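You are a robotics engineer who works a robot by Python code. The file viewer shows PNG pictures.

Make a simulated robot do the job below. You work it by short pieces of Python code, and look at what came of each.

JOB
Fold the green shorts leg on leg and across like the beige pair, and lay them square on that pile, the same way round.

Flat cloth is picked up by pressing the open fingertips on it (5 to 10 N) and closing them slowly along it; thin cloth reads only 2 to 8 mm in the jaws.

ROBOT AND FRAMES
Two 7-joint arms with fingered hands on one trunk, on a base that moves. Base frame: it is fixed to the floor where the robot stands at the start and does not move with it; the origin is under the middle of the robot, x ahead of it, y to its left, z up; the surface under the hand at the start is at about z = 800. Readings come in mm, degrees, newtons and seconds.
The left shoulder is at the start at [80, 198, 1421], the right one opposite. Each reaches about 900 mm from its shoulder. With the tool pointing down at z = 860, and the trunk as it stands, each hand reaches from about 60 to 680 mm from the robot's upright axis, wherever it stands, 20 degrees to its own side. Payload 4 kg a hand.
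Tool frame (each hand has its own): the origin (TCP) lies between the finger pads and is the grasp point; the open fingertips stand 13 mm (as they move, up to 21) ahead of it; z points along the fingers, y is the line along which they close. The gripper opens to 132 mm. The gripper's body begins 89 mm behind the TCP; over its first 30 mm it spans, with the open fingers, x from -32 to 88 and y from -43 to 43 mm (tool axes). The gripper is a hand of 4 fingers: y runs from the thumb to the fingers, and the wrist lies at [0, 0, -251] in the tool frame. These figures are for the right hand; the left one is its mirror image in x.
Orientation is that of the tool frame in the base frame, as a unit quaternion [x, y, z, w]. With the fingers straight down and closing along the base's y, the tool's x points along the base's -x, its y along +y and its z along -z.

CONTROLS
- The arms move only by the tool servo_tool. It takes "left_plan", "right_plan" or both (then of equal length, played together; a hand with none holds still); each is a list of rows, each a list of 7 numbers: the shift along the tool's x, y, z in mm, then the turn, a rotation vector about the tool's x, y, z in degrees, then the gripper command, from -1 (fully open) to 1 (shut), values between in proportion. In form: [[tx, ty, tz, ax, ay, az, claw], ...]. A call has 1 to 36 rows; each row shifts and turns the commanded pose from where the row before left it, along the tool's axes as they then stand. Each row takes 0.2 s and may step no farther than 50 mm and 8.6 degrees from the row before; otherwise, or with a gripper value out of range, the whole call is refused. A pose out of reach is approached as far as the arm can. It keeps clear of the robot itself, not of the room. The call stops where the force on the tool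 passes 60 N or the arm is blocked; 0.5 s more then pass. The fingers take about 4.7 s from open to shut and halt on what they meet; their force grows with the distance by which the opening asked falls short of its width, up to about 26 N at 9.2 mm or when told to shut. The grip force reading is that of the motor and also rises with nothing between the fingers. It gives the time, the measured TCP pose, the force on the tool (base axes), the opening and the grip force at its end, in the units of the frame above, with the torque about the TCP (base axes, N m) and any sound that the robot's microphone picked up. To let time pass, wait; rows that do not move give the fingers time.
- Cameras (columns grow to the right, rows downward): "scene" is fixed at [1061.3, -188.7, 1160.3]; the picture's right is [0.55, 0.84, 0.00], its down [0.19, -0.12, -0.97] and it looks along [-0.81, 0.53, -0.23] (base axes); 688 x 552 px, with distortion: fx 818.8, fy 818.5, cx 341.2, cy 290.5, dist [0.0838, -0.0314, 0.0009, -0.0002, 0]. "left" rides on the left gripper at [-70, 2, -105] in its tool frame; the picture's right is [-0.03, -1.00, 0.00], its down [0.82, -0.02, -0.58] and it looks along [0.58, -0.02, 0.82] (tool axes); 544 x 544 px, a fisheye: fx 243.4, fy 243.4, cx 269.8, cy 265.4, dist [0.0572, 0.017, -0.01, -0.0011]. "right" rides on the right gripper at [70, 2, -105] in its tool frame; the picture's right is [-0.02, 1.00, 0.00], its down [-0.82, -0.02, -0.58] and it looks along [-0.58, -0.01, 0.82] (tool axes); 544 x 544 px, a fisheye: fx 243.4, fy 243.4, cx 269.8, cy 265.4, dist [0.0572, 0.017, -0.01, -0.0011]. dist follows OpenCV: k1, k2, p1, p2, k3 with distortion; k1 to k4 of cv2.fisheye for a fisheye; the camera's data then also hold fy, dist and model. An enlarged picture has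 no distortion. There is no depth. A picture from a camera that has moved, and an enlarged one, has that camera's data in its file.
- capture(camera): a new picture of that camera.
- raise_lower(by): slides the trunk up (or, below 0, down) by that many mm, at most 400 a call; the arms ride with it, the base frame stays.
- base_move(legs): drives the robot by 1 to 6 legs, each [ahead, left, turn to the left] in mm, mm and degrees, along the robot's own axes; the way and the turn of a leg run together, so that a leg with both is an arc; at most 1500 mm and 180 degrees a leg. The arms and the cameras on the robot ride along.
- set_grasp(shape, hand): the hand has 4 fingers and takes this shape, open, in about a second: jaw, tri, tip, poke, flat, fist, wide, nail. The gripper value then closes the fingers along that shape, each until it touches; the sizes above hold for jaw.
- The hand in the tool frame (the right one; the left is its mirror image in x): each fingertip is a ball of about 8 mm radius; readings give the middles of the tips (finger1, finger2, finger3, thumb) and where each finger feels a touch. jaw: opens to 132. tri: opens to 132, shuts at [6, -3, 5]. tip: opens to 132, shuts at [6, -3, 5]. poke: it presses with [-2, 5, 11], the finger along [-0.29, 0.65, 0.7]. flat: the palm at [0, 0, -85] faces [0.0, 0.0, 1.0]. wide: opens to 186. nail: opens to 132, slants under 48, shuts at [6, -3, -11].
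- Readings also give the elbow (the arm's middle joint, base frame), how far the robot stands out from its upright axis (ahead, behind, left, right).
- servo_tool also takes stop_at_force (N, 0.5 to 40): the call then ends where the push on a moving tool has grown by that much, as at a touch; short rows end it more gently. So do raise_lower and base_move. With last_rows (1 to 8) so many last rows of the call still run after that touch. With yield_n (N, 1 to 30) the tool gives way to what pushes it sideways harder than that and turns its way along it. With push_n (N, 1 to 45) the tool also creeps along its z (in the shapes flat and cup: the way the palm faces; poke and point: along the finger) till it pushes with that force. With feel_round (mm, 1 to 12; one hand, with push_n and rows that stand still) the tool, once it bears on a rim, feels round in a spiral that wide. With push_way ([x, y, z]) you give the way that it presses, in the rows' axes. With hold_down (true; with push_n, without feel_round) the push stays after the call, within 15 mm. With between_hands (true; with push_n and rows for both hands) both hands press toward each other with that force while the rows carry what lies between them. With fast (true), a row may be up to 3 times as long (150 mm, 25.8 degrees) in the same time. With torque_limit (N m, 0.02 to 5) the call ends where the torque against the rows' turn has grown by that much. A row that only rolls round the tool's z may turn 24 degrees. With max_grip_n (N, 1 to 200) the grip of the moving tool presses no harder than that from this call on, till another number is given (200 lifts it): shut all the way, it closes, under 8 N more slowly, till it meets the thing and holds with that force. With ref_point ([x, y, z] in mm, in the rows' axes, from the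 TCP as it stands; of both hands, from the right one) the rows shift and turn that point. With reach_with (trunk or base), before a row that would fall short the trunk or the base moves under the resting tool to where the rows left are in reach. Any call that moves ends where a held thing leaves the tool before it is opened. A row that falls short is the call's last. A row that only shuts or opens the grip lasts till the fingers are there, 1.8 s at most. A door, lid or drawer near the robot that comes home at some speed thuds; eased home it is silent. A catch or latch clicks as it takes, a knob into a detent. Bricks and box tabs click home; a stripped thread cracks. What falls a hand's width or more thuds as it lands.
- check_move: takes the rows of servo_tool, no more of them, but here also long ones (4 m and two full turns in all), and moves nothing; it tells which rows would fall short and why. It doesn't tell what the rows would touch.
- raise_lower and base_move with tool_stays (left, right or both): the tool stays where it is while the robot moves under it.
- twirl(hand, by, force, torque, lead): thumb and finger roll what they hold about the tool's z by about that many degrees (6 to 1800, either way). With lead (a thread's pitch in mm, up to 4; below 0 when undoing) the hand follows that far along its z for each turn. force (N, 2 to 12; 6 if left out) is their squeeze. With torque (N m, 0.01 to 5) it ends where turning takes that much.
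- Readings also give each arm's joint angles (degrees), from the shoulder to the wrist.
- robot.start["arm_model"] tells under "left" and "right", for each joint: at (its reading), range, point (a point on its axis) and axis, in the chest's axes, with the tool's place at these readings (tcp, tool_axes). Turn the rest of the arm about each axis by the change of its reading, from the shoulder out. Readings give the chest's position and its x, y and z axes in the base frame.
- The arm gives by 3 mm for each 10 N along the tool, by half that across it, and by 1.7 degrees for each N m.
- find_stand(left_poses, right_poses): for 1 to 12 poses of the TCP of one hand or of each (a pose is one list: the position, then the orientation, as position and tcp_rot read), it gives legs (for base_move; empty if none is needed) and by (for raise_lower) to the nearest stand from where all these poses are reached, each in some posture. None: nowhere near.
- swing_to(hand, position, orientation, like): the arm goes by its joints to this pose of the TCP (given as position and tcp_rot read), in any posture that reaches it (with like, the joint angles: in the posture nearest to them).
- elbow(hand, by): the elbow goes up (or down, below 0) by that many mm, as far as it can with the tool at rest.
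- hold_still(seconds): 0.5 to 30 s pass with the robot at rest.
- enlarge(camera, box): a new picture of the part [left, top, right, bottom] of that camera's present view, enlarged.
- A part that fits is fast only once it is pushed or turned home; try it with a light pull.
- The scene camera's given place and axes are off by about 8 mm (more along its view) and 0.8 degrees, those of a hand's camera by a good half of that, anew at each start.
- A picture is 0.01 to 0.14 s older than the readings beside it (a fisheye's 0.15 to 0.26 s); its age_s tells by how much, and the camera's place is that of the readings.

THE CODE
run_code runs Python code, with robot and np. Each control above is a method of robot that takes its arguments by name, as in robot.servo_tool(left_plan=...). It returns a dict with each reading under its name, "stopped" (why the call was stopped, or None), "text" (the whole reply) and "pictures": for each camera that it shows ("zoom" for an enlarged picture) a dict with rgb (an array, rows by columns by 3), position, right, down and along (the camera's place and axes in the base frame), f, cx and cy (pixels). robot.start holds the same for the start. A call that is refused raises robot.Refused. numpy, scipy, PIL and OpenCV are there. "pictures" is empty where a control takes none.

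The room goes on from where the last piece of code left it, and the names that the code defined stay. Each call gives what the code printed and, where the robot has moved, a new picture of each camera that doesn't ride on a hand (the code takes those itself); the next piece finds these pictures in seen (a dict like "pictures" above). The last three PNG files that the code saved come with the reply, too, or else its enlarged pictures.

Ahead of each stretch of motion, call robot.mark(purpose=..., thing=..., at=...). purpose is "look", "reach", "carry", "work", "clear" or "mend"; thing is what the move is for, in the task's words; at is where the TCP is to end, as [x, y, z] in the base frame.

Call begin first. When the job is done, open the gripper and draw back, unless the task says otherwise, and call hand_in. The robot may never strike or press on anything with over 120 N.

Request:
begin()

```text
The code runs in /workdir/runs/start0.
time_s: 0.0
left_position: [360.9, 362.9, 1032.0]
left_tcp_rot: [0.001, 1.0, 0.001, 0.0]
left_wrist_force: [0.0, 0.0, 0.0]
left_torque: [0.0, 0.0, 0.0]
left_finger_gap: 131.9
left_grasp_force: 0.0
left_shape: jaw
left_fingertips: [[-18.1, 73.7, 5.1], [17.8, 73.8, 5.4], [18.4, -73.9, 3.9], [-18.7, -74.1, 4.8]]
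left_joint angles: [30.4, -40.1, 82.2, 72.2, 63.0, -151.6, 122.6]
left_elbow: [107.1, 213.0, 1192.0]
right_position: [388.2, -12.4, 1032.0]
right_tcp_rot: [0.0, 1.0, -0.001, -0.001]
right_wrist_force: [0.0, 0.0, 0.0]
right_torque: [0.0, 0.0, 0.0]
right_finger_gap: 131.9
right_grasp_force: 0.0
right_shape: jaw
right_fingertips: [[18.1, 74.4, 4.7], [-18.0, 74.7, 5.1], [-17.9, -74.4, 5.5], [18.2, -73.9, 4.7]]
right_joint angles: [-31.0, -34.0, 86.2, 59.1, 122.2, 144.9, 63.3]
right_elbow: [132.0, -166.0, 1207.0]
trunk travel left (down, up): [-830.0, 10.0]
robot x, y, heading: [-2.1, -1.0, -0.1]
stands out: [460.0, 280.0, 450.0, 320.0]
chest position: [1.7, 0.9, 1420.4]
chest axes: [[1.0, 0.0, -0.0012], [0.0, 1.0, -0.0006], [0.0012, 0.0006, 1.0]]
at 0 s; pictures: scene
```

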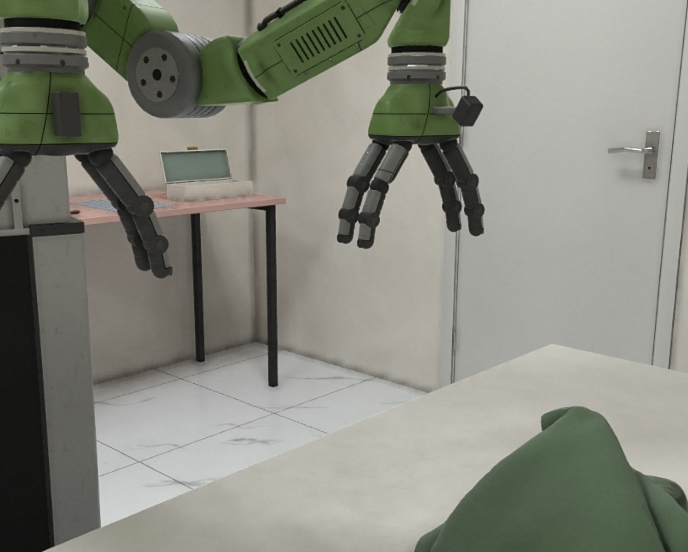

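```python
from PIL import Image
import cv2
print(robot.start.keys())
pics={}
for c in ['left','right','scene']:
    r=robot.capture(camera=c)
    p=r['pictures'][c]; pics[c]=p
    print(c,{k:v for k,v in p.items() if k!='rgb'})
    Image.fromarray(p['rgb']).resize((p['rgb'].shape[1]*2,p['rgb'].shape[0]*2),Image.LANCZOS).save(f'{c}.png')
print(robot.start['arm_model'])
```

```text
dict_keys(['stopped', 'text', 'time_s', 'left_position', 'left_tcp_rot', 'left_wrist_force', 'left_torque', 'left_finger_gap', 'left_grasp_force', 'left_shape', 'left_fingertips', 'left_joint angles', 'left_elbow', 'right_position', 'right_tcp_rot', 'right_wrist_force', 'right_torque', 'right_finger_gap', 'right_grasp_force', 'right_shape', 'right_fingertips', 'right_joint angles', 'right_elbow', 'trunk travel left (down, up)', 'robot x, y, heading', 'stands out', 'chest position', 'chest axes', 'pictures', 'arm_model'])
left {'position': array([ 430.1,  364.7, 1136.4]), 'right': array([ 0.0246, -0.9997, -0.0023]), 'down': array([-0.815 , -0.0214,  0.5791]), 'along': array([-0.579 , -0.0123, -0.8152]), 'f': 243.4, 'cx': 269.8, 'cy': 265.4, 'fy': 243.4, 'dist': array([ 0.0572,  0.017 , -0.01  , -0.0011]), 'model': 'fisheye', 'age_s': 0.23}
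right {'position': array([ 318.1,  -11.1, 1136.4]), 'right': array([ 2.420e-02,  9.997e-01, -9.000e-04]), 'down': array([ 0.8175, -0.0193,  0.5755]), 'along': array([ 0.5754, -0.0146, -0.8178]), 'f': 243.4, 'cx': 269.8, 'cy': 265.4, 'fy': 243.4, 'dist': array([ 0.0572,  0.017 , -0.01  , -0.0011]), 'model': 'fisheye', 'age_s': 0.171}
scene {'position': array([1061.3, -188.7, 1160.3]), 'right': array([0.5481, 0.8364, 0.    ]), 'down': array([ 0.1882, -0.1234, -0.9743]), 'along': array([-0.8149,  0.5341, -0.2251]), 'f': 818.8, 'cx': 341.2, 'cy': 290.5, 'fy': 818.5, 'dist': array([ 0.0838, -0.0314,  0.0009, -0.0002,  0.    ]), 'model': 'radial', 'age_s': 0.034}
{'left': {'at': [30.44, -40.13, 82.22, 72.16, 63.05, -151.58, 122.61], 'range': [[-107.0, 107.0], [-66.0, 124.0], [-26.0, 95.0], [2.0, 147.0], [-164.0, 164.0], [-164.0, 164.0], [-172.0, 172.0]], 'point': [[78.2, 196.6, 100.4], [78.3, 196.6, 0.4], [-14.9, 141.9, -128.2], [105.4, 212.5, -228.5], [194.9, 265.1, -221.1], [357.9, 360.9, -135.6], [358.0, 361.1, -205.6]], 'axis': [[-0.0012, -0.0006, 1.0], [0.5066, -0.8622, 0.0001], [0.5066, -0.8622, 0.0001], [0.5066, -0.8622, 0.0001], [-0.7856, -0.4616, -0.4121], [-0.4684, -0.7304, 0.4972], [-0.0018, -0.0029, 1.0]], 'slides': [False, False, False, False, False, False, False], 'tcp': [358.3, 361.6, -386.9], 'tool_axes': [[-1.0, 0.0012, -0.0018], [0.0012, 1.0, 0.0029], [0.0018, 0.0029, -1.0]]}, 'right': {'at': [-31.04, -33.98, 86.19, 59.07, 122.24, 144.92, 63.26], 'range': [[-107.0, 107.0], [-66.0, 124.0], [-26.0, 95.0], [2.0, 147.0], [-164.0, 164.0], [-164.0, 164.0], [-172.0, 172.0]], 'point': [[78.2, -198.5, 100.2], [78.3, -198.4, 0.1], [-1.9, -246.7, -139.3], [130.8, -166.9, -213.5], [219.9, -113.2, -211.5], [385.5, -13.6, -136.0], [385.6, -13.6, -206.0]], 'axis': [[0.0012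, 0.0006, -1.0], [0.5156, -0.8568, 0.0001], [0.5156, -0.8568, 0.0001], [0.5156, -0.8568, 0.0001], [0.798, 0.4803, 0.3641], [0.3895, 0.7735, -0.5001], [0.0011, -0.0004, -1.0]], 'slides': [False, False, False, False, False, False, False], 'tcp': [385.8, -13.7, -387.3], 'tool_axes': [[-1.0, -0.0008, -0.0011], [-0.0008, 1.0, -0.0004], [0.0011, -0.0004, -1.0]]}}
at 0 s; pictures: left.png, right.png, scene.png
```

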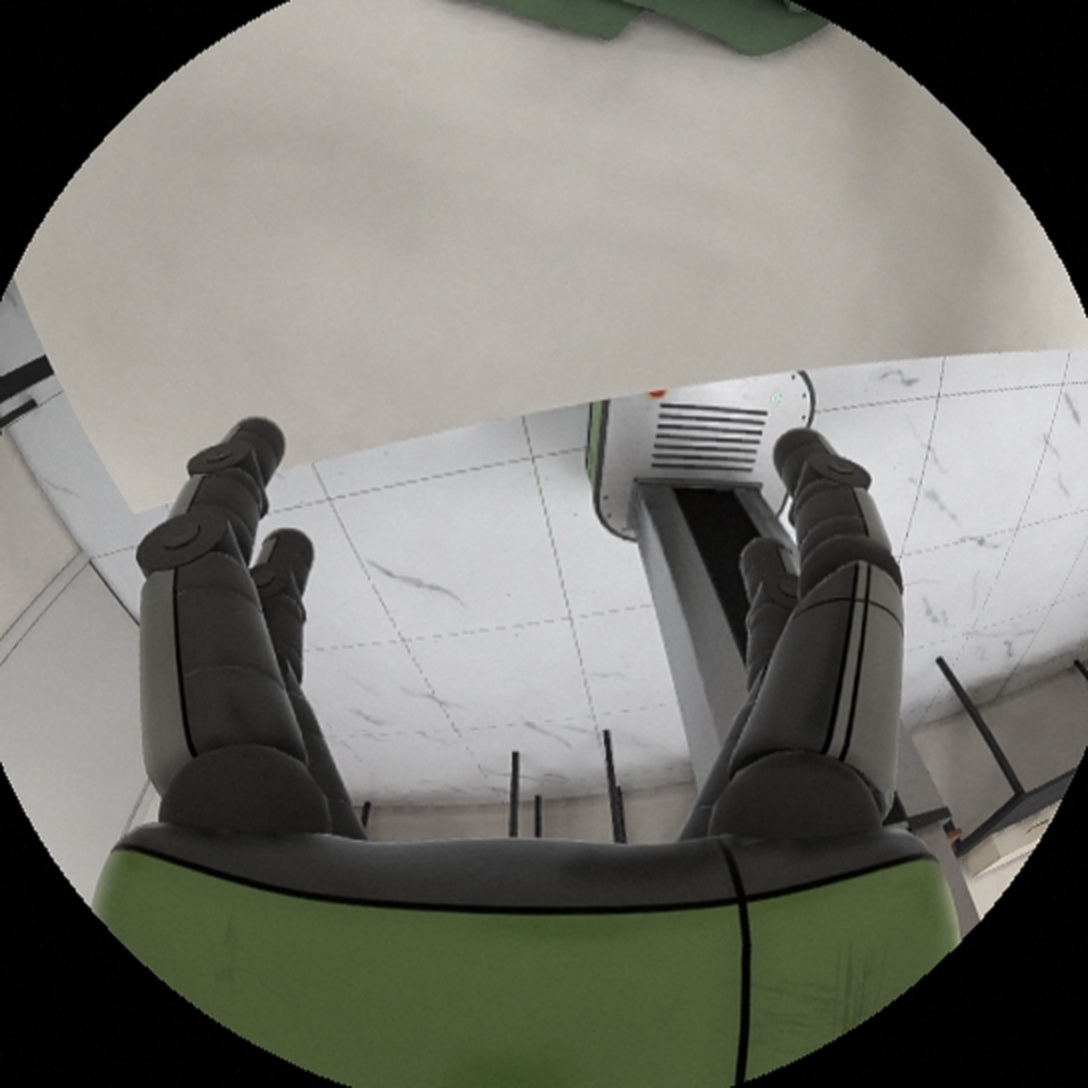

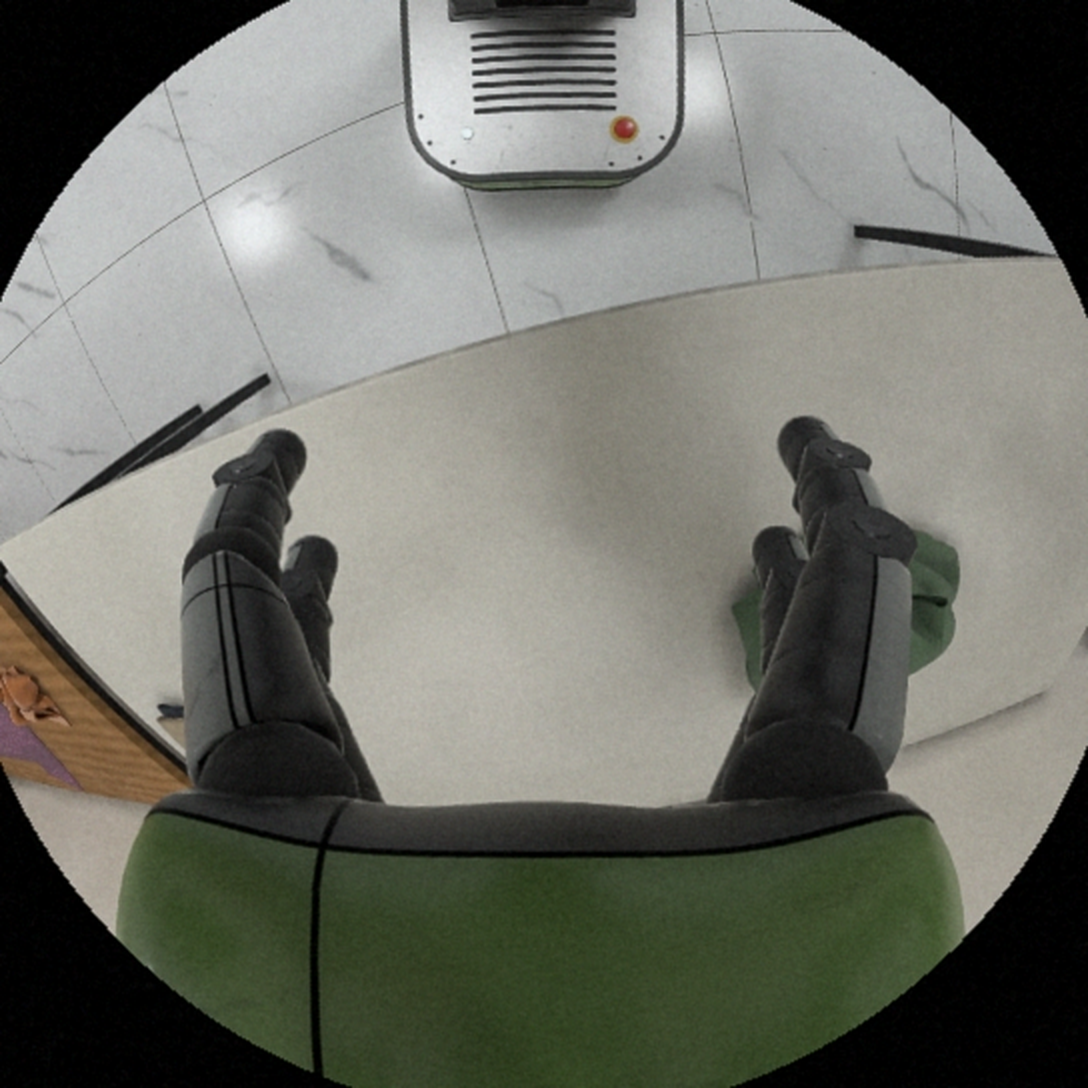

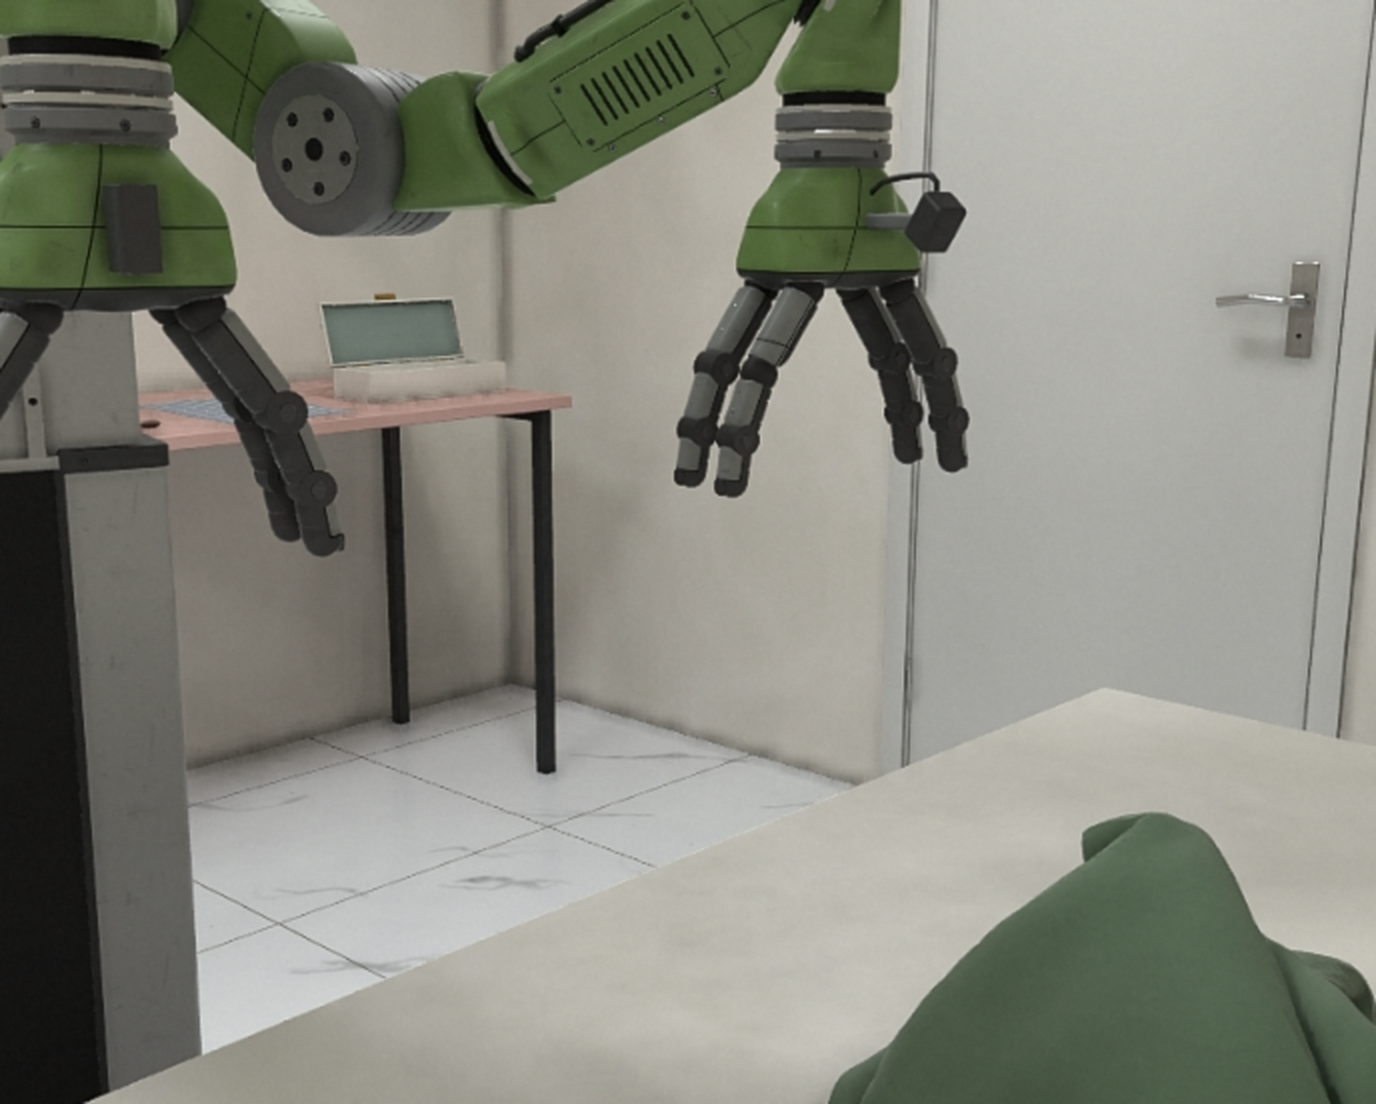

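```python
src = r'''
import numpy as np, cv2
from PIL import Image, ImageDraw
from scipy.spatial.transform import Rotation as Ro, Slerp
def proj(p,P):
    P=np.asarray(P,float); d=P-np.asarray(p['position'])
    x=d@np.asarray(p['right']); y=d@np.asarray(p['down']); z=d@np.asarray(p['along'])
    f=p['f']; fy=p.get('fy',f); m=p.get('model',None); k=p.get('dist',None)
    if m=='fisheye':
        r=np.hypot(x,y); th=np.arctan2(r,z)
        thd=th*(1+k[0]*th**2+k[1]*th**4+k[2]*th**6+k[3]*th**8)
        s=thd/np.maximum(r,1e-9)
        u=p['cx']+f*x*s; v=p['cy']+fy*y*s
        bad=th>1.35
    else:
        bad=z<=1
        zz=np.where(bad,1,z)
        a=x/zz;b=y/zz
        if m=='radial':
            r2=a*a+b*b; g=1+k[0]*r2+k[1]*r2**2+k[4]*r2**3
            bad=bad|(r2>0.8)
            a,b=a*g+2*k[2]*a*b+k[3]*(r2+2*a*a), b*g+k[2]*(r2+2*b*b)+2*k[3]*a*b
        u=p['cx']+f*a; v=p['cy']+fy*b
    u=np.where(bad,-1e4,u); v=np.where(bad,-1e4,v)
    return np.stack([u,v],-1)
def ray(p,u,v):
    f=p['f']; fy=p.get('fy',f); m=p.get('model',None); k=p.get('dist',None)
    a=(u-p['cx'])/f; b=(v-p['cy'])/fy
    if m=='fisheye':
        thd=np.hypot(a,b); th=thd
        for _ in range(30):
            th=thd/(1+k[0]*th**2+k[1]*th**4+k[2]*th**6+k[3]*th**8)
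        s=np.sin(th)/max(thd,1e-9); d=np.array([a*s,b*s,np.cos(th)])
    elif m=='radial':
        q=cv2.undistortPoints(np.array([[[u,v]]],float),np.array([[f,0,p['cx']],[0,fy,p['cy']],[0,0,1]]),np.asarray(k,float))[0,0]
        d=np.array([q[0],q[1],1.])
    else: d=np.array([a,b,1.])
    d=d[0]*np.asarray(p['right'])+d[1]*np.asarray(p['down'])+d[2]*np.asarray(p['along'])
    return d/np.linalg.norm(d)
def hit(p,u,v,z=800):
    d=ray(p,u,v); o=np.asarray(p['position']); return o+d*(z-o[2])/d[2]
def tri(obs):
    A=np.zeros((3,3));b=np.zeros(3)
    for p,u,v in obs:
        d=ray(p,u,v);M=np.eye(3)-np.outer(d,d);A+=M;b+=M@np.asarray(p['position'])
    X=np.linalg.solve(A,b)
    return X,[round(float(np.linalg.norm(np.cross(X-p['position'],ray(p,u,v)))),1) for p,u,v in obs]
def ortho(p,x0,x1,y0,y1,z=800,s=1.0,grid=100,name=None,gain=1.0,gamma=1.0):
    # up = +x, left = +y ; s px per mm
    H=int((x1-x0)*s);W=int((y1-y0)*s)
    X=x1-(np.arange(H)+.5)/s; Y=y1-(np.arange(W)+.5)/s
    XX,YY=np.meshgrid(X,Y,indexing='ij')
    uv=proj(p,np.stack([XX,YY,np.full_like(XX,z)],-1)).astype(np.float32)
    im=cv2.remap(p['rgb'],uv[...,0],uv[...,1],cv2.INTER_CUBIC)
    im=np.clip(255*(im/255.*gain)**gamma,0,255).astype(np.uint8)
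    I=Image.fromarray(im)
    if grid:
        D=ImageDraw.Draw(I,'RGBA')
        for x in np.arange(np.ceil(x0/grid)*grid,x1,grid):
            r=(x1-x)*s; D.line([(0,r),(W,r)],fill=(255,255,0,60)); D.text((2,r+1),str(int(x)),fill=(255,0,0,255))
        for y in np.arange(np.ceil(y0/grid)*grid,y1,grid):
            c=(y1-y)*s; D.line([(c,0),(c,H)],fill=(255,255,0,60)); D.text((c+2,2),str(int(y)),fill=(0,0,255,255))
    if name: I.save(name)
    return I
def show(p,name,k=2,gamma=1.0):
    im=np.clip(255*(p['rgb']/255.)**gamma,0,255).astype(np.uint8)
    Image.fromarray(im).resize((int(im.shape[1]*k),int(im.shape[0]*k)),Image.LANCZOS).save(name)
'''
open('h.py','w').write(src); exec(src)
ortho(pics['right'],100,1300,-1000,1000,s=0.6,name='a.png')
ortho(pics['left'],100,1300,-1000,1000,s=0.6,name='b.png')
ortho(pics['scene'],100,1300,-1000,1000,s=0.6,name='c.png')
```

```text
at 0 s; pictures: a.png, b.png, c.png
```

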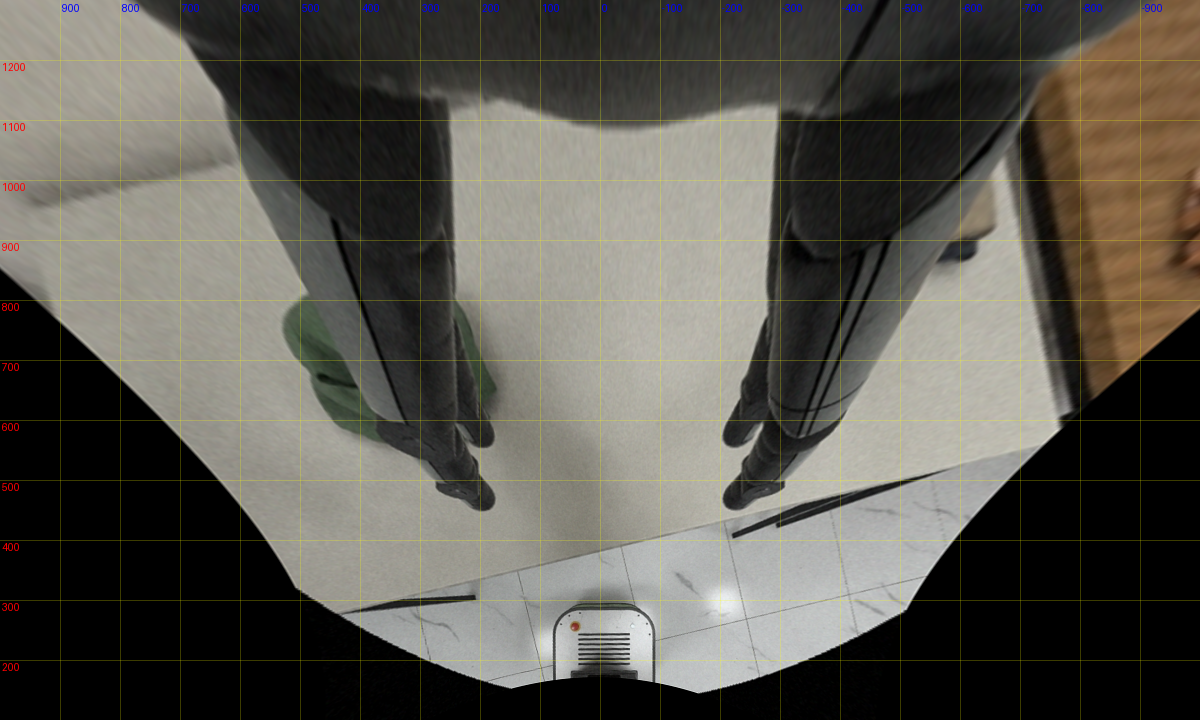

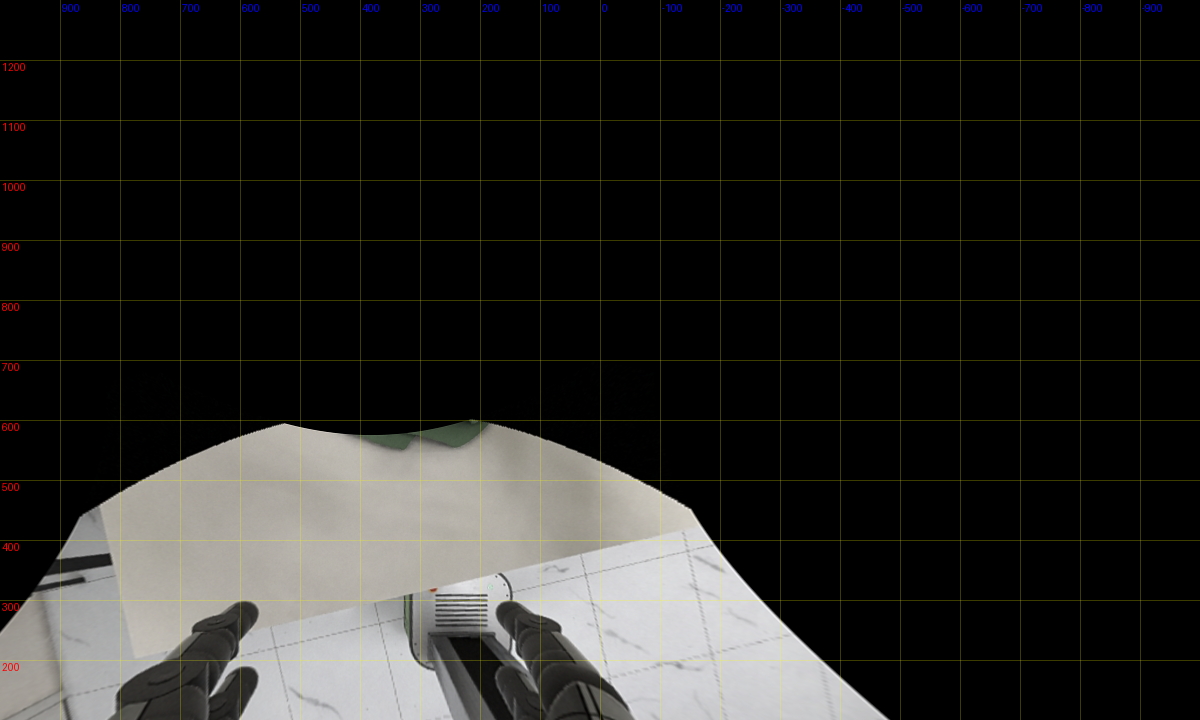

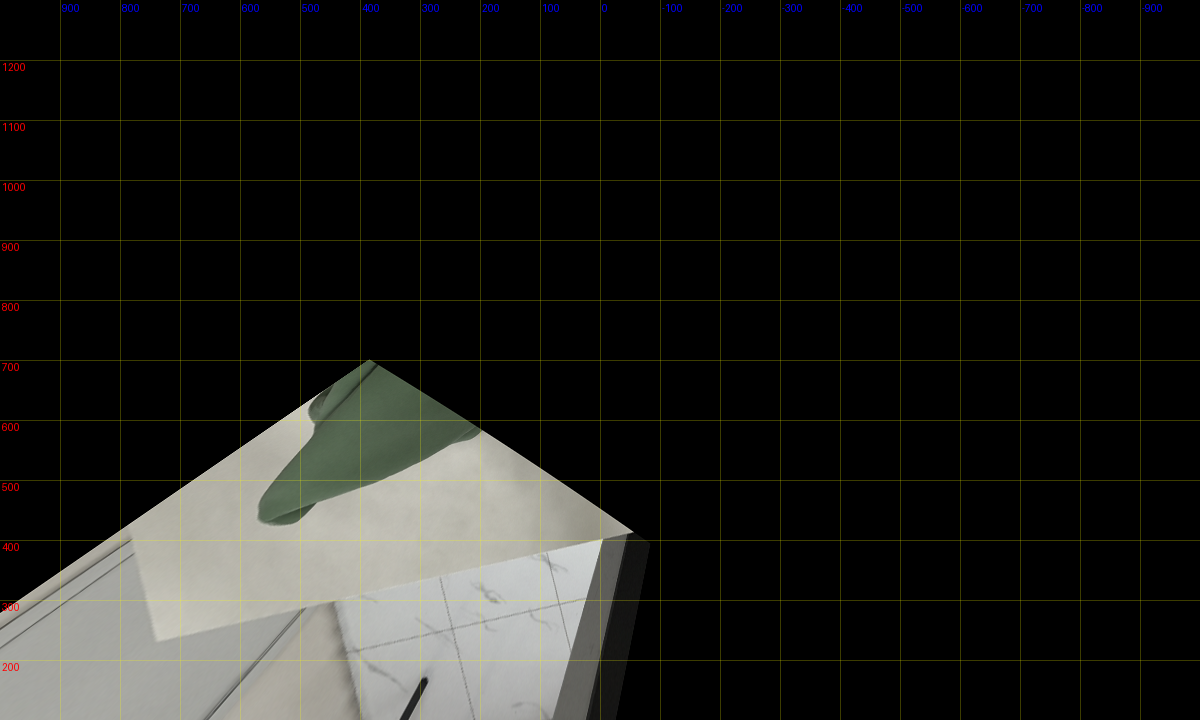

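```python
src2 = r'''
R0=Ro.from_quat([0,1,0,0])
ST={}
def upd(r):
    for k,v in r.items():
        if k not in('pictures','text'): ST[k]=v
    return r
def pose(h): return np.array(ST[h+'_position'],float),Ro.from_quat(ST[h+'_tcp_rot'])
def ori(yaw=0,pitch=0,roll=0):
    # pitch>0: fingers lean toward the yawed +x ; roll>0: fingers lean toward the yawed +y
    return Ro.from_euler('z',yaw,degrees=True)*Ro.from_euler('y',-pitch,degrees=True)*Ro.from_euler('x',roll,degrees=True)*R0
G={'left':-1.,'right':-1.}
def gap2g(w): return float(np.clip(1-2*w/132.,-1,1))
def nsteps(a,b,step,ang):
    return max(1,int(np.ceil(max(np.linalg.norm(np.asarray(b[0])-a[0])/step,np.degrees((a[1].inv()*b[1]).magnitude())/ang)-1e-6)))
def interp(a,b,n):
    rv=(a[1].inv()*b[1]).as_rotvec()
    return [(np.asarray(a[0])+(np.asarray(b[0],float)-a[0])*(i/n),a[1]*Ro.from_rotvec(rv*i/n),b[2]) for i in range(1,n+1)]
def torows(start,seq):
    p,R=start; rows=[]
    for q,S,g in seq:
        t=R.inv().apply(np.asarray(q)-p); a=np.degrees((R.inv()*S).as_rotvec())
        rows.append([float(x) for x in (*t,*a,g)]); p,R=np.asarray(q,float),S
    return rows
def plan(way,step=40,ang=8):
    hs=list(way); n=len(way[hs[0]]); cur={h:(*pose(h),G[h]) for h in hs}; seq={h:[] for h in hs}
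    for i in range(n):
        tg={}
        for h in hs:
            w=way[h][i]; tg[h]=(cur[h][0] if w[0] is None else np.array(w[0],float),cur[h][1] if w[1] is None else w[1],cur[h][2] if w[2] is None else w[2])
        st=step[i] if isinstance(step,(list,tuple)) else step
        k=max(nsteps(cur[h],tg[h],st,ang) for h in hs)
        for h in hs: seq[h]+=interp(cur[h],tg[h],k); cur[h]=tg[h]
    return {h+'_plan':torows(pose(h),seq[h]) for h in hs}
def brief(r=None):
    if r is not None and r.get('stopped'): print('STOPPED:',r['stopped'])
    for h in('left','right'):
        p,R=pose(h)
        print(h,np.round(p,1),'z',np.round(R.apply([0,0,1]),2),'y',np.round(R.apply([0,1,0]),2),'F',ST[h+'_wrist_force'],'gap',ST[h+'_finger_gap'],'gf',ST[h+'_grasp_force'],'q',ST[h+'_joint angles'],'elb',ST[h+'_elbow'])
    print('t',ST['time_s'],'base',ST['robot x, y, heading'],'chest',ST['chest position'])
def run(pl,**kw):
    n=len(next(iter(pl.values()))); r=None
    k=int(np.ceil(n/36)); m=int(np.ceil(n/k))
    for i in range(0,n,m):
        r=upd(robot.servo_tool(**{a:b[i:i+m] for a,b in pl.items()},**kw))
        for a,b in pl.items(): G[a[:-5]]=b[i:i+m][-1][6]
        if r['stopped']: break
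    return r
def go(way,step=40,ang=8,**kw):
    r=run(plan(way,step,ang),**kw); brief(r); return r
def chk(way,step=150,ang=25):
    r=robot.check_move(**plan(way,step,ang)); print(r['text']); return r
def cap(c):
    r=robot.capture(camera=c); return r['pictures'][c]
'''
open('h2.py','w').write(src2); exec(src2)
upd(robot.start)
# column's front foot corners
print(tri([(pics['left'],636/2,483/2),(pics['right'],636/2,14/2)]))
print(tri([(pics['left'],760/2,485/2),(pics['right'],449/2,18/2)]))
print(tri([(pics['left'],657/2,392/2),(pics['right'],624/2,128/2)]))
print('table corner',tri([(pics['left'],133/2,512/2),(pics['scene'],1102/2,688/2)]))
chk({'left':[([560,330,1200],ori(0,50),-1)],'right':[([480,-230,1130],ori(-40,0),-1)]})
```

```text
(array([-52.98558747, 150.70794412, 259.68194374]), [10.8, 10.8])
(array([ -62.78844555, -145.52682121,  230.50873914]), [9.7, 9.7])
(array([143.46494583, 131.59787014, 250.60068999]), [10.5, 10.5])
table corner (array([190.83890995, 788.7195217 , 782.80294482]), [5.3, 5.3])
right hand would fall short: row 3 (row 3: joint 3, 6 at its end (1 is at the shoulder); short by 75.0 mm and 12.0 degrees; no clear posture reaches the last pose from here; it does with the base 0.0 mm ahead and 100.0 to the left; it does with the tool turned by [12.0, -10.0, 0.0] degrees about the base axes; with reach_with the robot looks for a place from which the rows are in reach)
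left fingertips at the last pose, as now bent (base frame): [[574.0, 404.0, 1211.0], [551.0, 403.0, 1184.0], [551.0, 255.0, 1184.0], [574.0, 256.0, 1211.0]]
right fingertips at the last pose, as now bent (base frame): [[513.0, -162.0, 1126.0], [540.0, -185.0, 1126.0], [445.0, -299.0, 1125.0], [418.0, -276.0, 1125.0]]
at 0 s; pictures: scene
```

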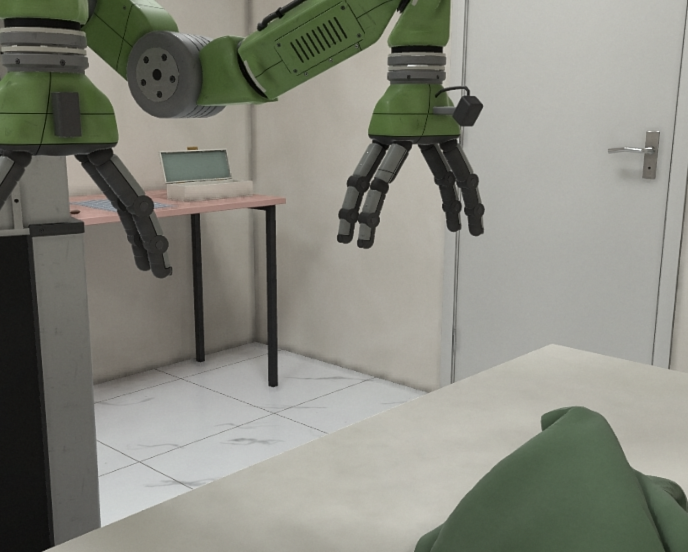

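```python
src3=r'''
from scipy.optimize import least_squares
AM=robot.start['arm_model']
def fk(h,q,chest=None,full=False):
    m=AM[h]; R=np.eye(3); t=np.zeros(3); pts=[]
    for i in range(7):
        ax=np.array(m['axis'][i]); ax=ax/np.linalg.norm(ax); pt=np.array(m['point'][i])
        pts.append(R@pt+t)
        Ri=cv2.Rodrigues(ax*np.radians(q[i]-m['at'][i]))[0]
        t=t+R@(pt-Ri@pt); R=R@Ri
    p=R@np.array(m['tcp'])+t; T=R@np.array(m['tool_axes']).T
    if chest is None: chest=(np.array(ST['chest position']),np.array(ST['chest axes']).T)
    c,C=chest
    if full: return c+C@p,C@T,[c+C@x for x in pts]
    return c+C@p,C@T
def ik(h,p,R,q0=None,chest=None,margin=3):
    m=AM[h]; lo=np.array(m['range'])[:,0]+margin; hi=np.array(m['range'])[:,1]-margin
    q0=np.clip(np.array(ST[h+'_joint angles'] if q0 is None else q0,float),lo+.1,hi-.1)
    Rm=R.as_matrix()
    def f(q):
        a,T=fk(h,q,chest)
        return np.r_[a-p,200*cv2.Rodrigues(Rm.T@T)[0].ravel(),0.004*(q-q0)]
    s=least_squares(f,q0,bounds=(lo,hi),max_nfev=60)
    return np.round(s.x,0),round(float(np.linalg.norm(s.fun[:3])),1),round(float(np.degrees(np.linalg.norm(s.fun[3:6])/200)),1)
def chest_at(x,y,hd,z=1420): return (np.array([x,y,z],float),Ro.from_euler('z',hd,degrees=True).as_matrix())
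'''
open('h3.py','w').write(src3); exec(src3)
for nm,pp in [('right',[(300,402),(510,333),(760,279),(1000,258),(50,517)]),('left',[(133,512),(320,461),(590,402),(830,366),(1070,350)])]:
    P=np.array([hit(pics[nm],u/2,v/2,800) for u,v in pp]); print(P.round()); k=np.polyfit(P[:,1],P[:,0],1); print(k,np.degrees(np.arctan(-k[0])))
ch=chest_at(0,0,0)
for z in (810,1000,1100,1200,1300):
  for pit in (0,30,60,90):
    print(z,pit,[ (x,ik('right',np.array([x,-200,z]),ori(0,pit),chest=ch)[1]) for x in (300,400,500,600,700,800)])
```

```text
[[ 429. -198.  800.]
 [ 389.  -33.  800.]
 [ 348.  139.  800.]
 [ 296.  358.  800.]
 [ 522. -578.  800.]]
[-2.41630743e-01  3.81887698e+02] 13.584046466724605
[[ 204.  774.  800.]
 [ 256.  540.  800.]
 [ 307.  326.  800.]
 [ 351.  142.  800.]
 [ 416. -140.  800.]]
[-2.32551652e-01  3.83109361e+02] 13.091540409303938
810 0 [(300, 0.0), (400, 0.0), (500, 0.0), (600, 0.0), (700, 37.0), (800, 91.2)]
810 30 [(300, 2.3), (400, 1.1), (500, 0.5), (600, 0.9), (700, 2.8), (800, 56.5)]
810 60 [(300, 0.1), (400, 0.0), (500, 0.0), (600, 0.0), (700, 0.0), (800, 49.4)]
810 90 [(300, 40.4), (400, 11.5), (500, 14.6), (600, 18.3), (700, 34.2), (800, 75.5)]
1000 0 [(300, 0.0), (400, 0.0), (500, 0.0), (600, 0.0), (700, 0.0), (800, 40.9)]
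1000 30 [(300, 0.0), (400, 0.0), (500, 0.0), (600, 0.0), (700, 0.0), (800, 0.0)]
1000 60 [(300, 0.8), (400, 2.7), (500, 2.6), (600, 2.3), (700, 2.5), (800, 2.2)]
1000 90 [(300, 26.5), (400, 2.9), (500, 2.4), (600, 1.7), (700, 2.1), (800, 5.9)]
1100 0 [(300, 20.9), (400, 10.1), (500, 0.0), (600, 0.0), (700, 0.0), (800, 31.5)]
1100 30 [(300, 2.1), (400, 0.0), (500, 0.0), (600, 0.0), (700, 0.0), (800, 0.0)]
1100 60 [(300, 24.3), (400, 1.6), (500, 0.0), (600, 0.0), (700, 0.0), (800, 1.5)]
1100 90 [(300, 26.3), (400, 0.3), (500, 0.0), (600, 0.0), (700, 0.0), (800, 0.0)]
1200 0 [(300, 51.6), (400, 38.7), (500, 39.8), (600, 0.0), (700, 0.0), (800, 29.5)]
1200 30 [(300, 0.2), (400, 0.0), (500, 0.0), (600, 0.0), (700, 0.0), (800, 0.0)]
1200 60 [(300, 39.5), (400, 0.0), (500, 0.0), (600, 0.0), (700, 0.0), (800, 0.0)]
1200 90 [(300, 24.9), (400, 1.3), (500, 2.1), (600, 1.0), (700, 0.7), (800, 0.0)]
1300 0 [(300, 79.6), (400, 66.4), (500, 90.4), (600, 13.5), (700, 0.0), (800, 33.7)]
1300 30 [(300, 29.8), (400, 19.6), (500, 11.8), (600, 0.0), (700, 0.0), (800, 0.0)]
1300 60 [(300, 32.1), (400, 0.0), (500, 0.0), (600, 0.0), (700, 0.0), (800, 0.0)]
1300 90 [(300, 37.2), (400, 24.4), (500, 2.0), (600, 1.5), (700, 2.3), (800, 2.9)]
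at 0 s; pictures: none, as the robot has not moved
```

```python
src4=r'''
TH=13.3
RT=Ro.from_euler('z',TH,degrees=True)
def T(u,v,z): return RT.apply([u,v,z])
def U(p): return RT.inv().apply(np.asarray(p,float))
def O(yaw=0,pitch=0,roll=0): return ori(yaw+TH,pitch,roll)
def tcam(p):
    q=dict(p)
    for k in('position','right','down','along'): q[k]=U(p[k])
    return q
def capt(c): return tcam(cap(c))
def brief(r=None):
    if r is not None and r.get('stopped'): print('STOPPED:',r['stopped'])
    for h in('left','right'):
        p,R=pose(h); R=RT.inv()*R
        print(h,'uvz',np.round(U(p),1),'z',np.round(R.apply([0,0,1]),2),'y',np.round(R.apply([0,1,0]),2),'F',np.round(U(ST[h+'_wrist_force']),1),'gap',ST[h+'_finger_gap'],'gf',ST[h+'_grasp_force'],'q',np.round(ST[h+'_joint angles']),'elb',np.round(U(ST[h+'_elbow'])))
    b=ST['robot x, y, heading']
    print('t',ST['time_s'],'base uv',np.round(U([b[0],b[1],0])[:2]),'hd',round(b[2]-TH,1),'chest z',ST['chest position'][2])
def mark(purpose,thing,at): robot.mark(purpose=purpose,thing=thing,at=[float(x) for x in at])
'''
open('h4.py','w').write(src4); exec(src4)
mark('reach','green shorts',T(545,363,1032))
r=upd(robot.base_move(legs=[[185,22,13.4]])); brief(r)
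chk({'left':[(T(700,230,1180),O(0,40),-1)],'right':[(T(660,-330,1060),O(-50,0),-1)]})
```

```text
left uvz [ 548.6  365.8 1031.4] z [-0.  0. -1.] y [-0.  1.  0.] F [ 0.4 -0.2 -1.2] gap 131.9 gf 0.0 q [  30.  -40.   82.   72.   63. -152.  123.] elb [ 294.  215. 1192.]
right uvz [ 577.5   -9.5 1031.6] z [-0. -0. -1.] y [-0.  1. -0.] F [-0.6  0.6 -0.2] gap 131.9 gf 0.0 q [-31. -34.  86.  59. 122. 145.  63.] elb [ 321. -164. 1207.]
t 2.3 base uv [189.  -4.] hd 0.2 chest z 1420.4
every row is in reach
left fingertips at the last pose, as now bent (base frame): [[625.0, 459.0, 1190.0], [598.0, 452.0, 1166.0], [632.0, 308.0, 1166.0], [659.0, 315.0, 1189.0]]
right fingertips at the last pose, as now bent (base frame): [[746.0, -101.0, 1056.0], [775.0, -122.0, 1056.0], [686.0, -241.0, 1056.0], [657.0, -220.0, 1056.0]]
at 2 s; pictures: scene
```

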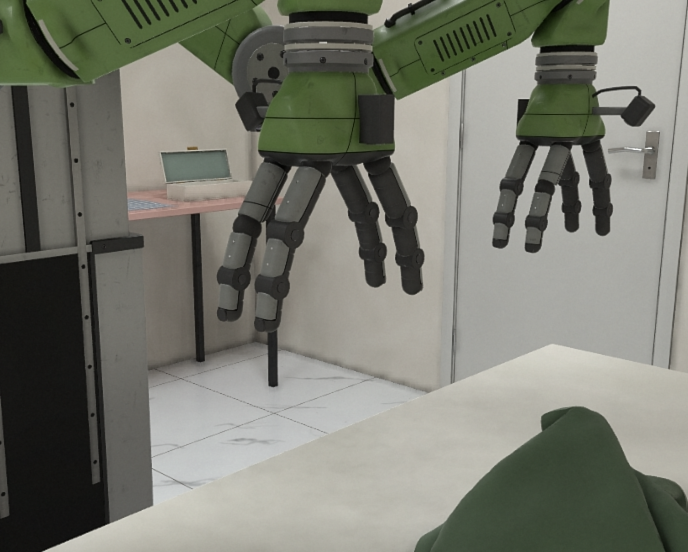

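```python
L1=capt('left');R1=capt('right');S1=capt('scene')
show(L1,'a.png');show(R1,'b.png')
```

```text
at 2 s; pictures: a.png, b.png
```

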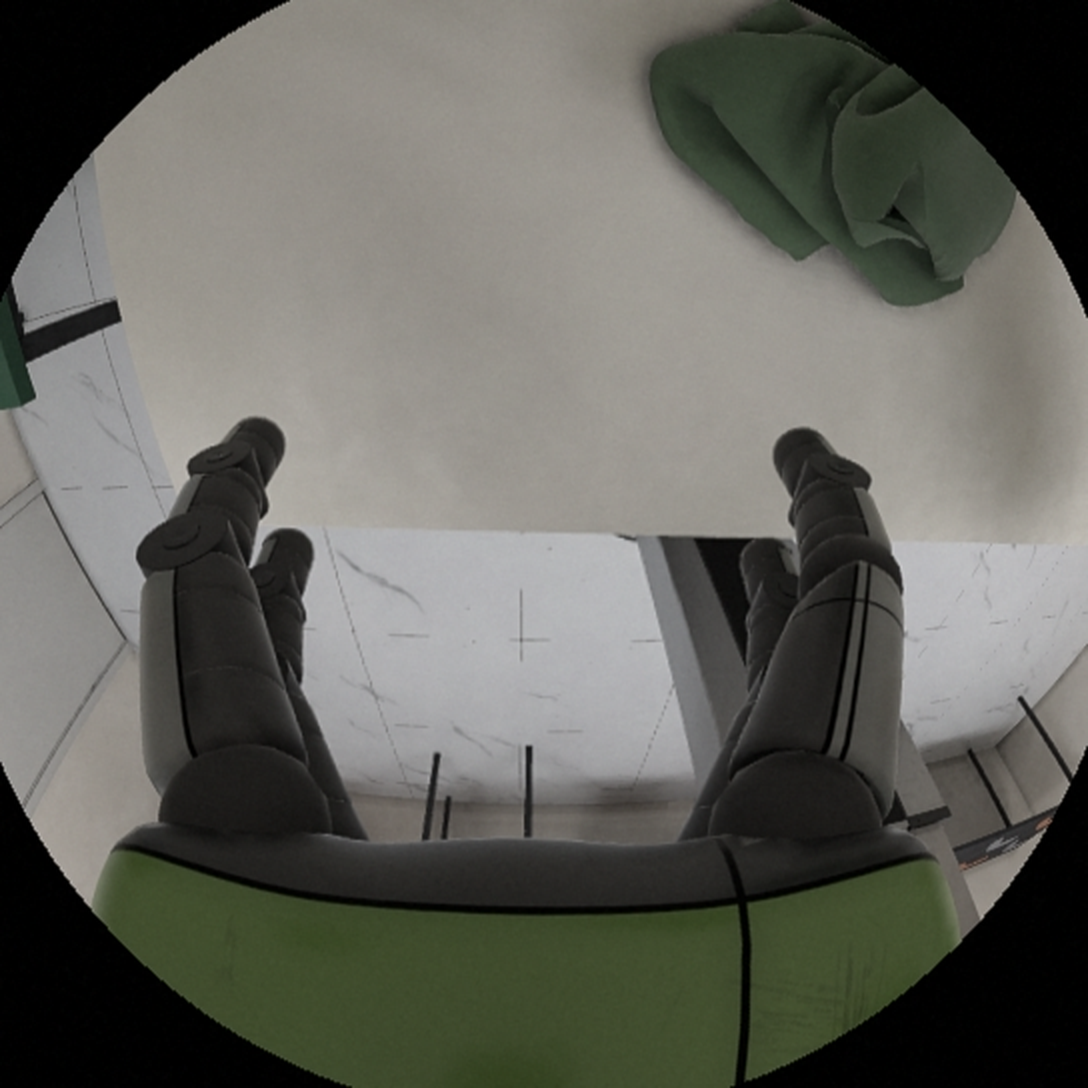

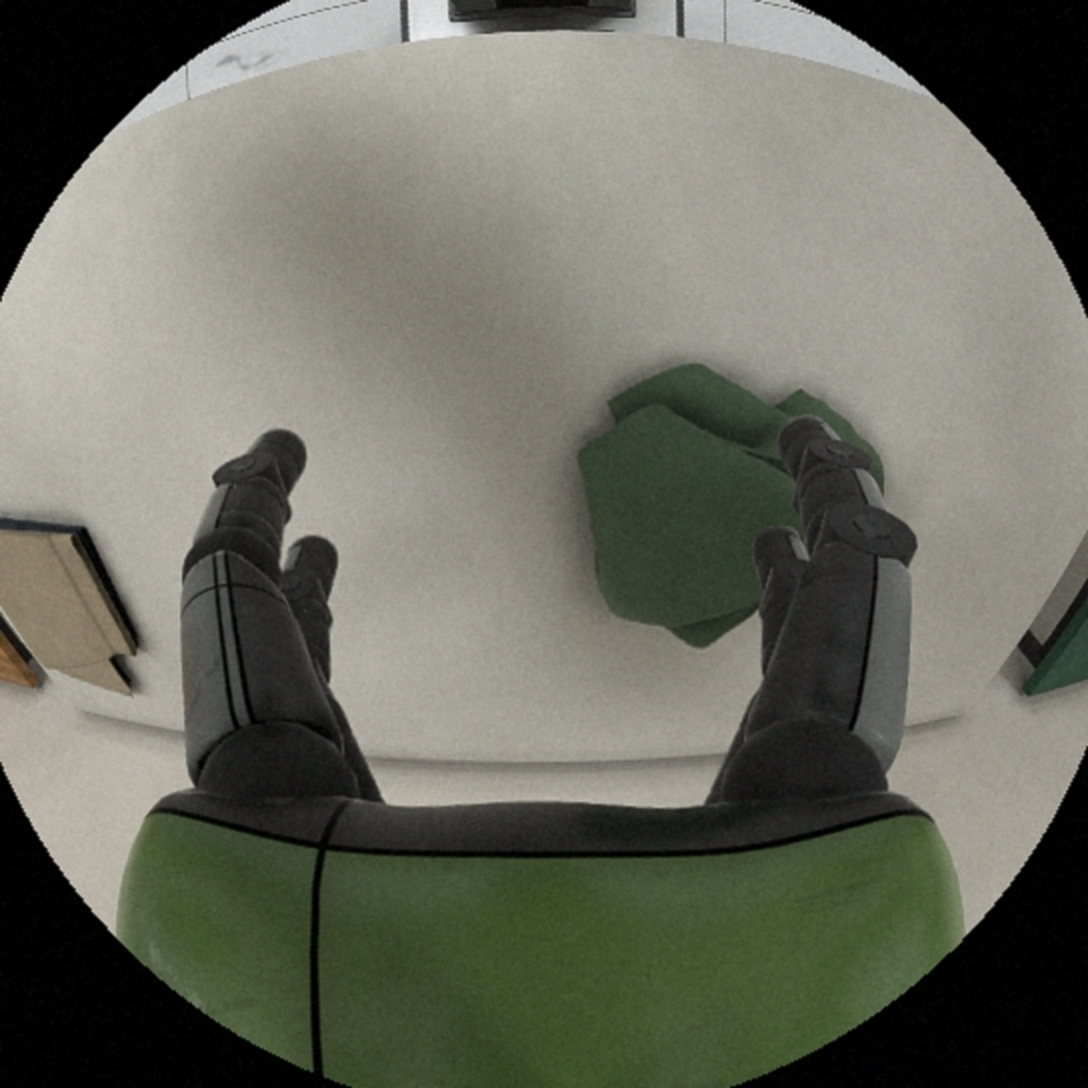

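```python
def enl(c,box):
    r=robot.enlarge(camera=c,box=[int(b) for b in box]); return tcam(r['pictures']['zoom'])
Z1=enl('right',[0,245,110,355]); show(Z1,'a.png',1.8,0.8)
Z2=enl('left',[310,0,520,170]); show(Z2,'b.png',2,0.6)
ortho(R1,350,1200,-900,700,s=0.8,name='c.png')
print({k:v for k,v in Z1.items() if k!='rgb'},Z1['rgb'].shape)
```

```text
{'position': array([ 507.68012236,   -8.41744406, 1136.3       ]), 'right': array([ 0.02016279,  0.99987945, -0.002     ]), 'down': array([ 0.81913795, -0.01535429,  0.5735    ]), 'along': array([ 0.57335227, -0.0131523 , -0.8192    ]), 'f': 509.7, 'cx': 924.4, 'cy': 151.1, 'age_s': 0.176} (544, 544, 3)
at 2 s; pictures: a.png, b.png, c.png
```

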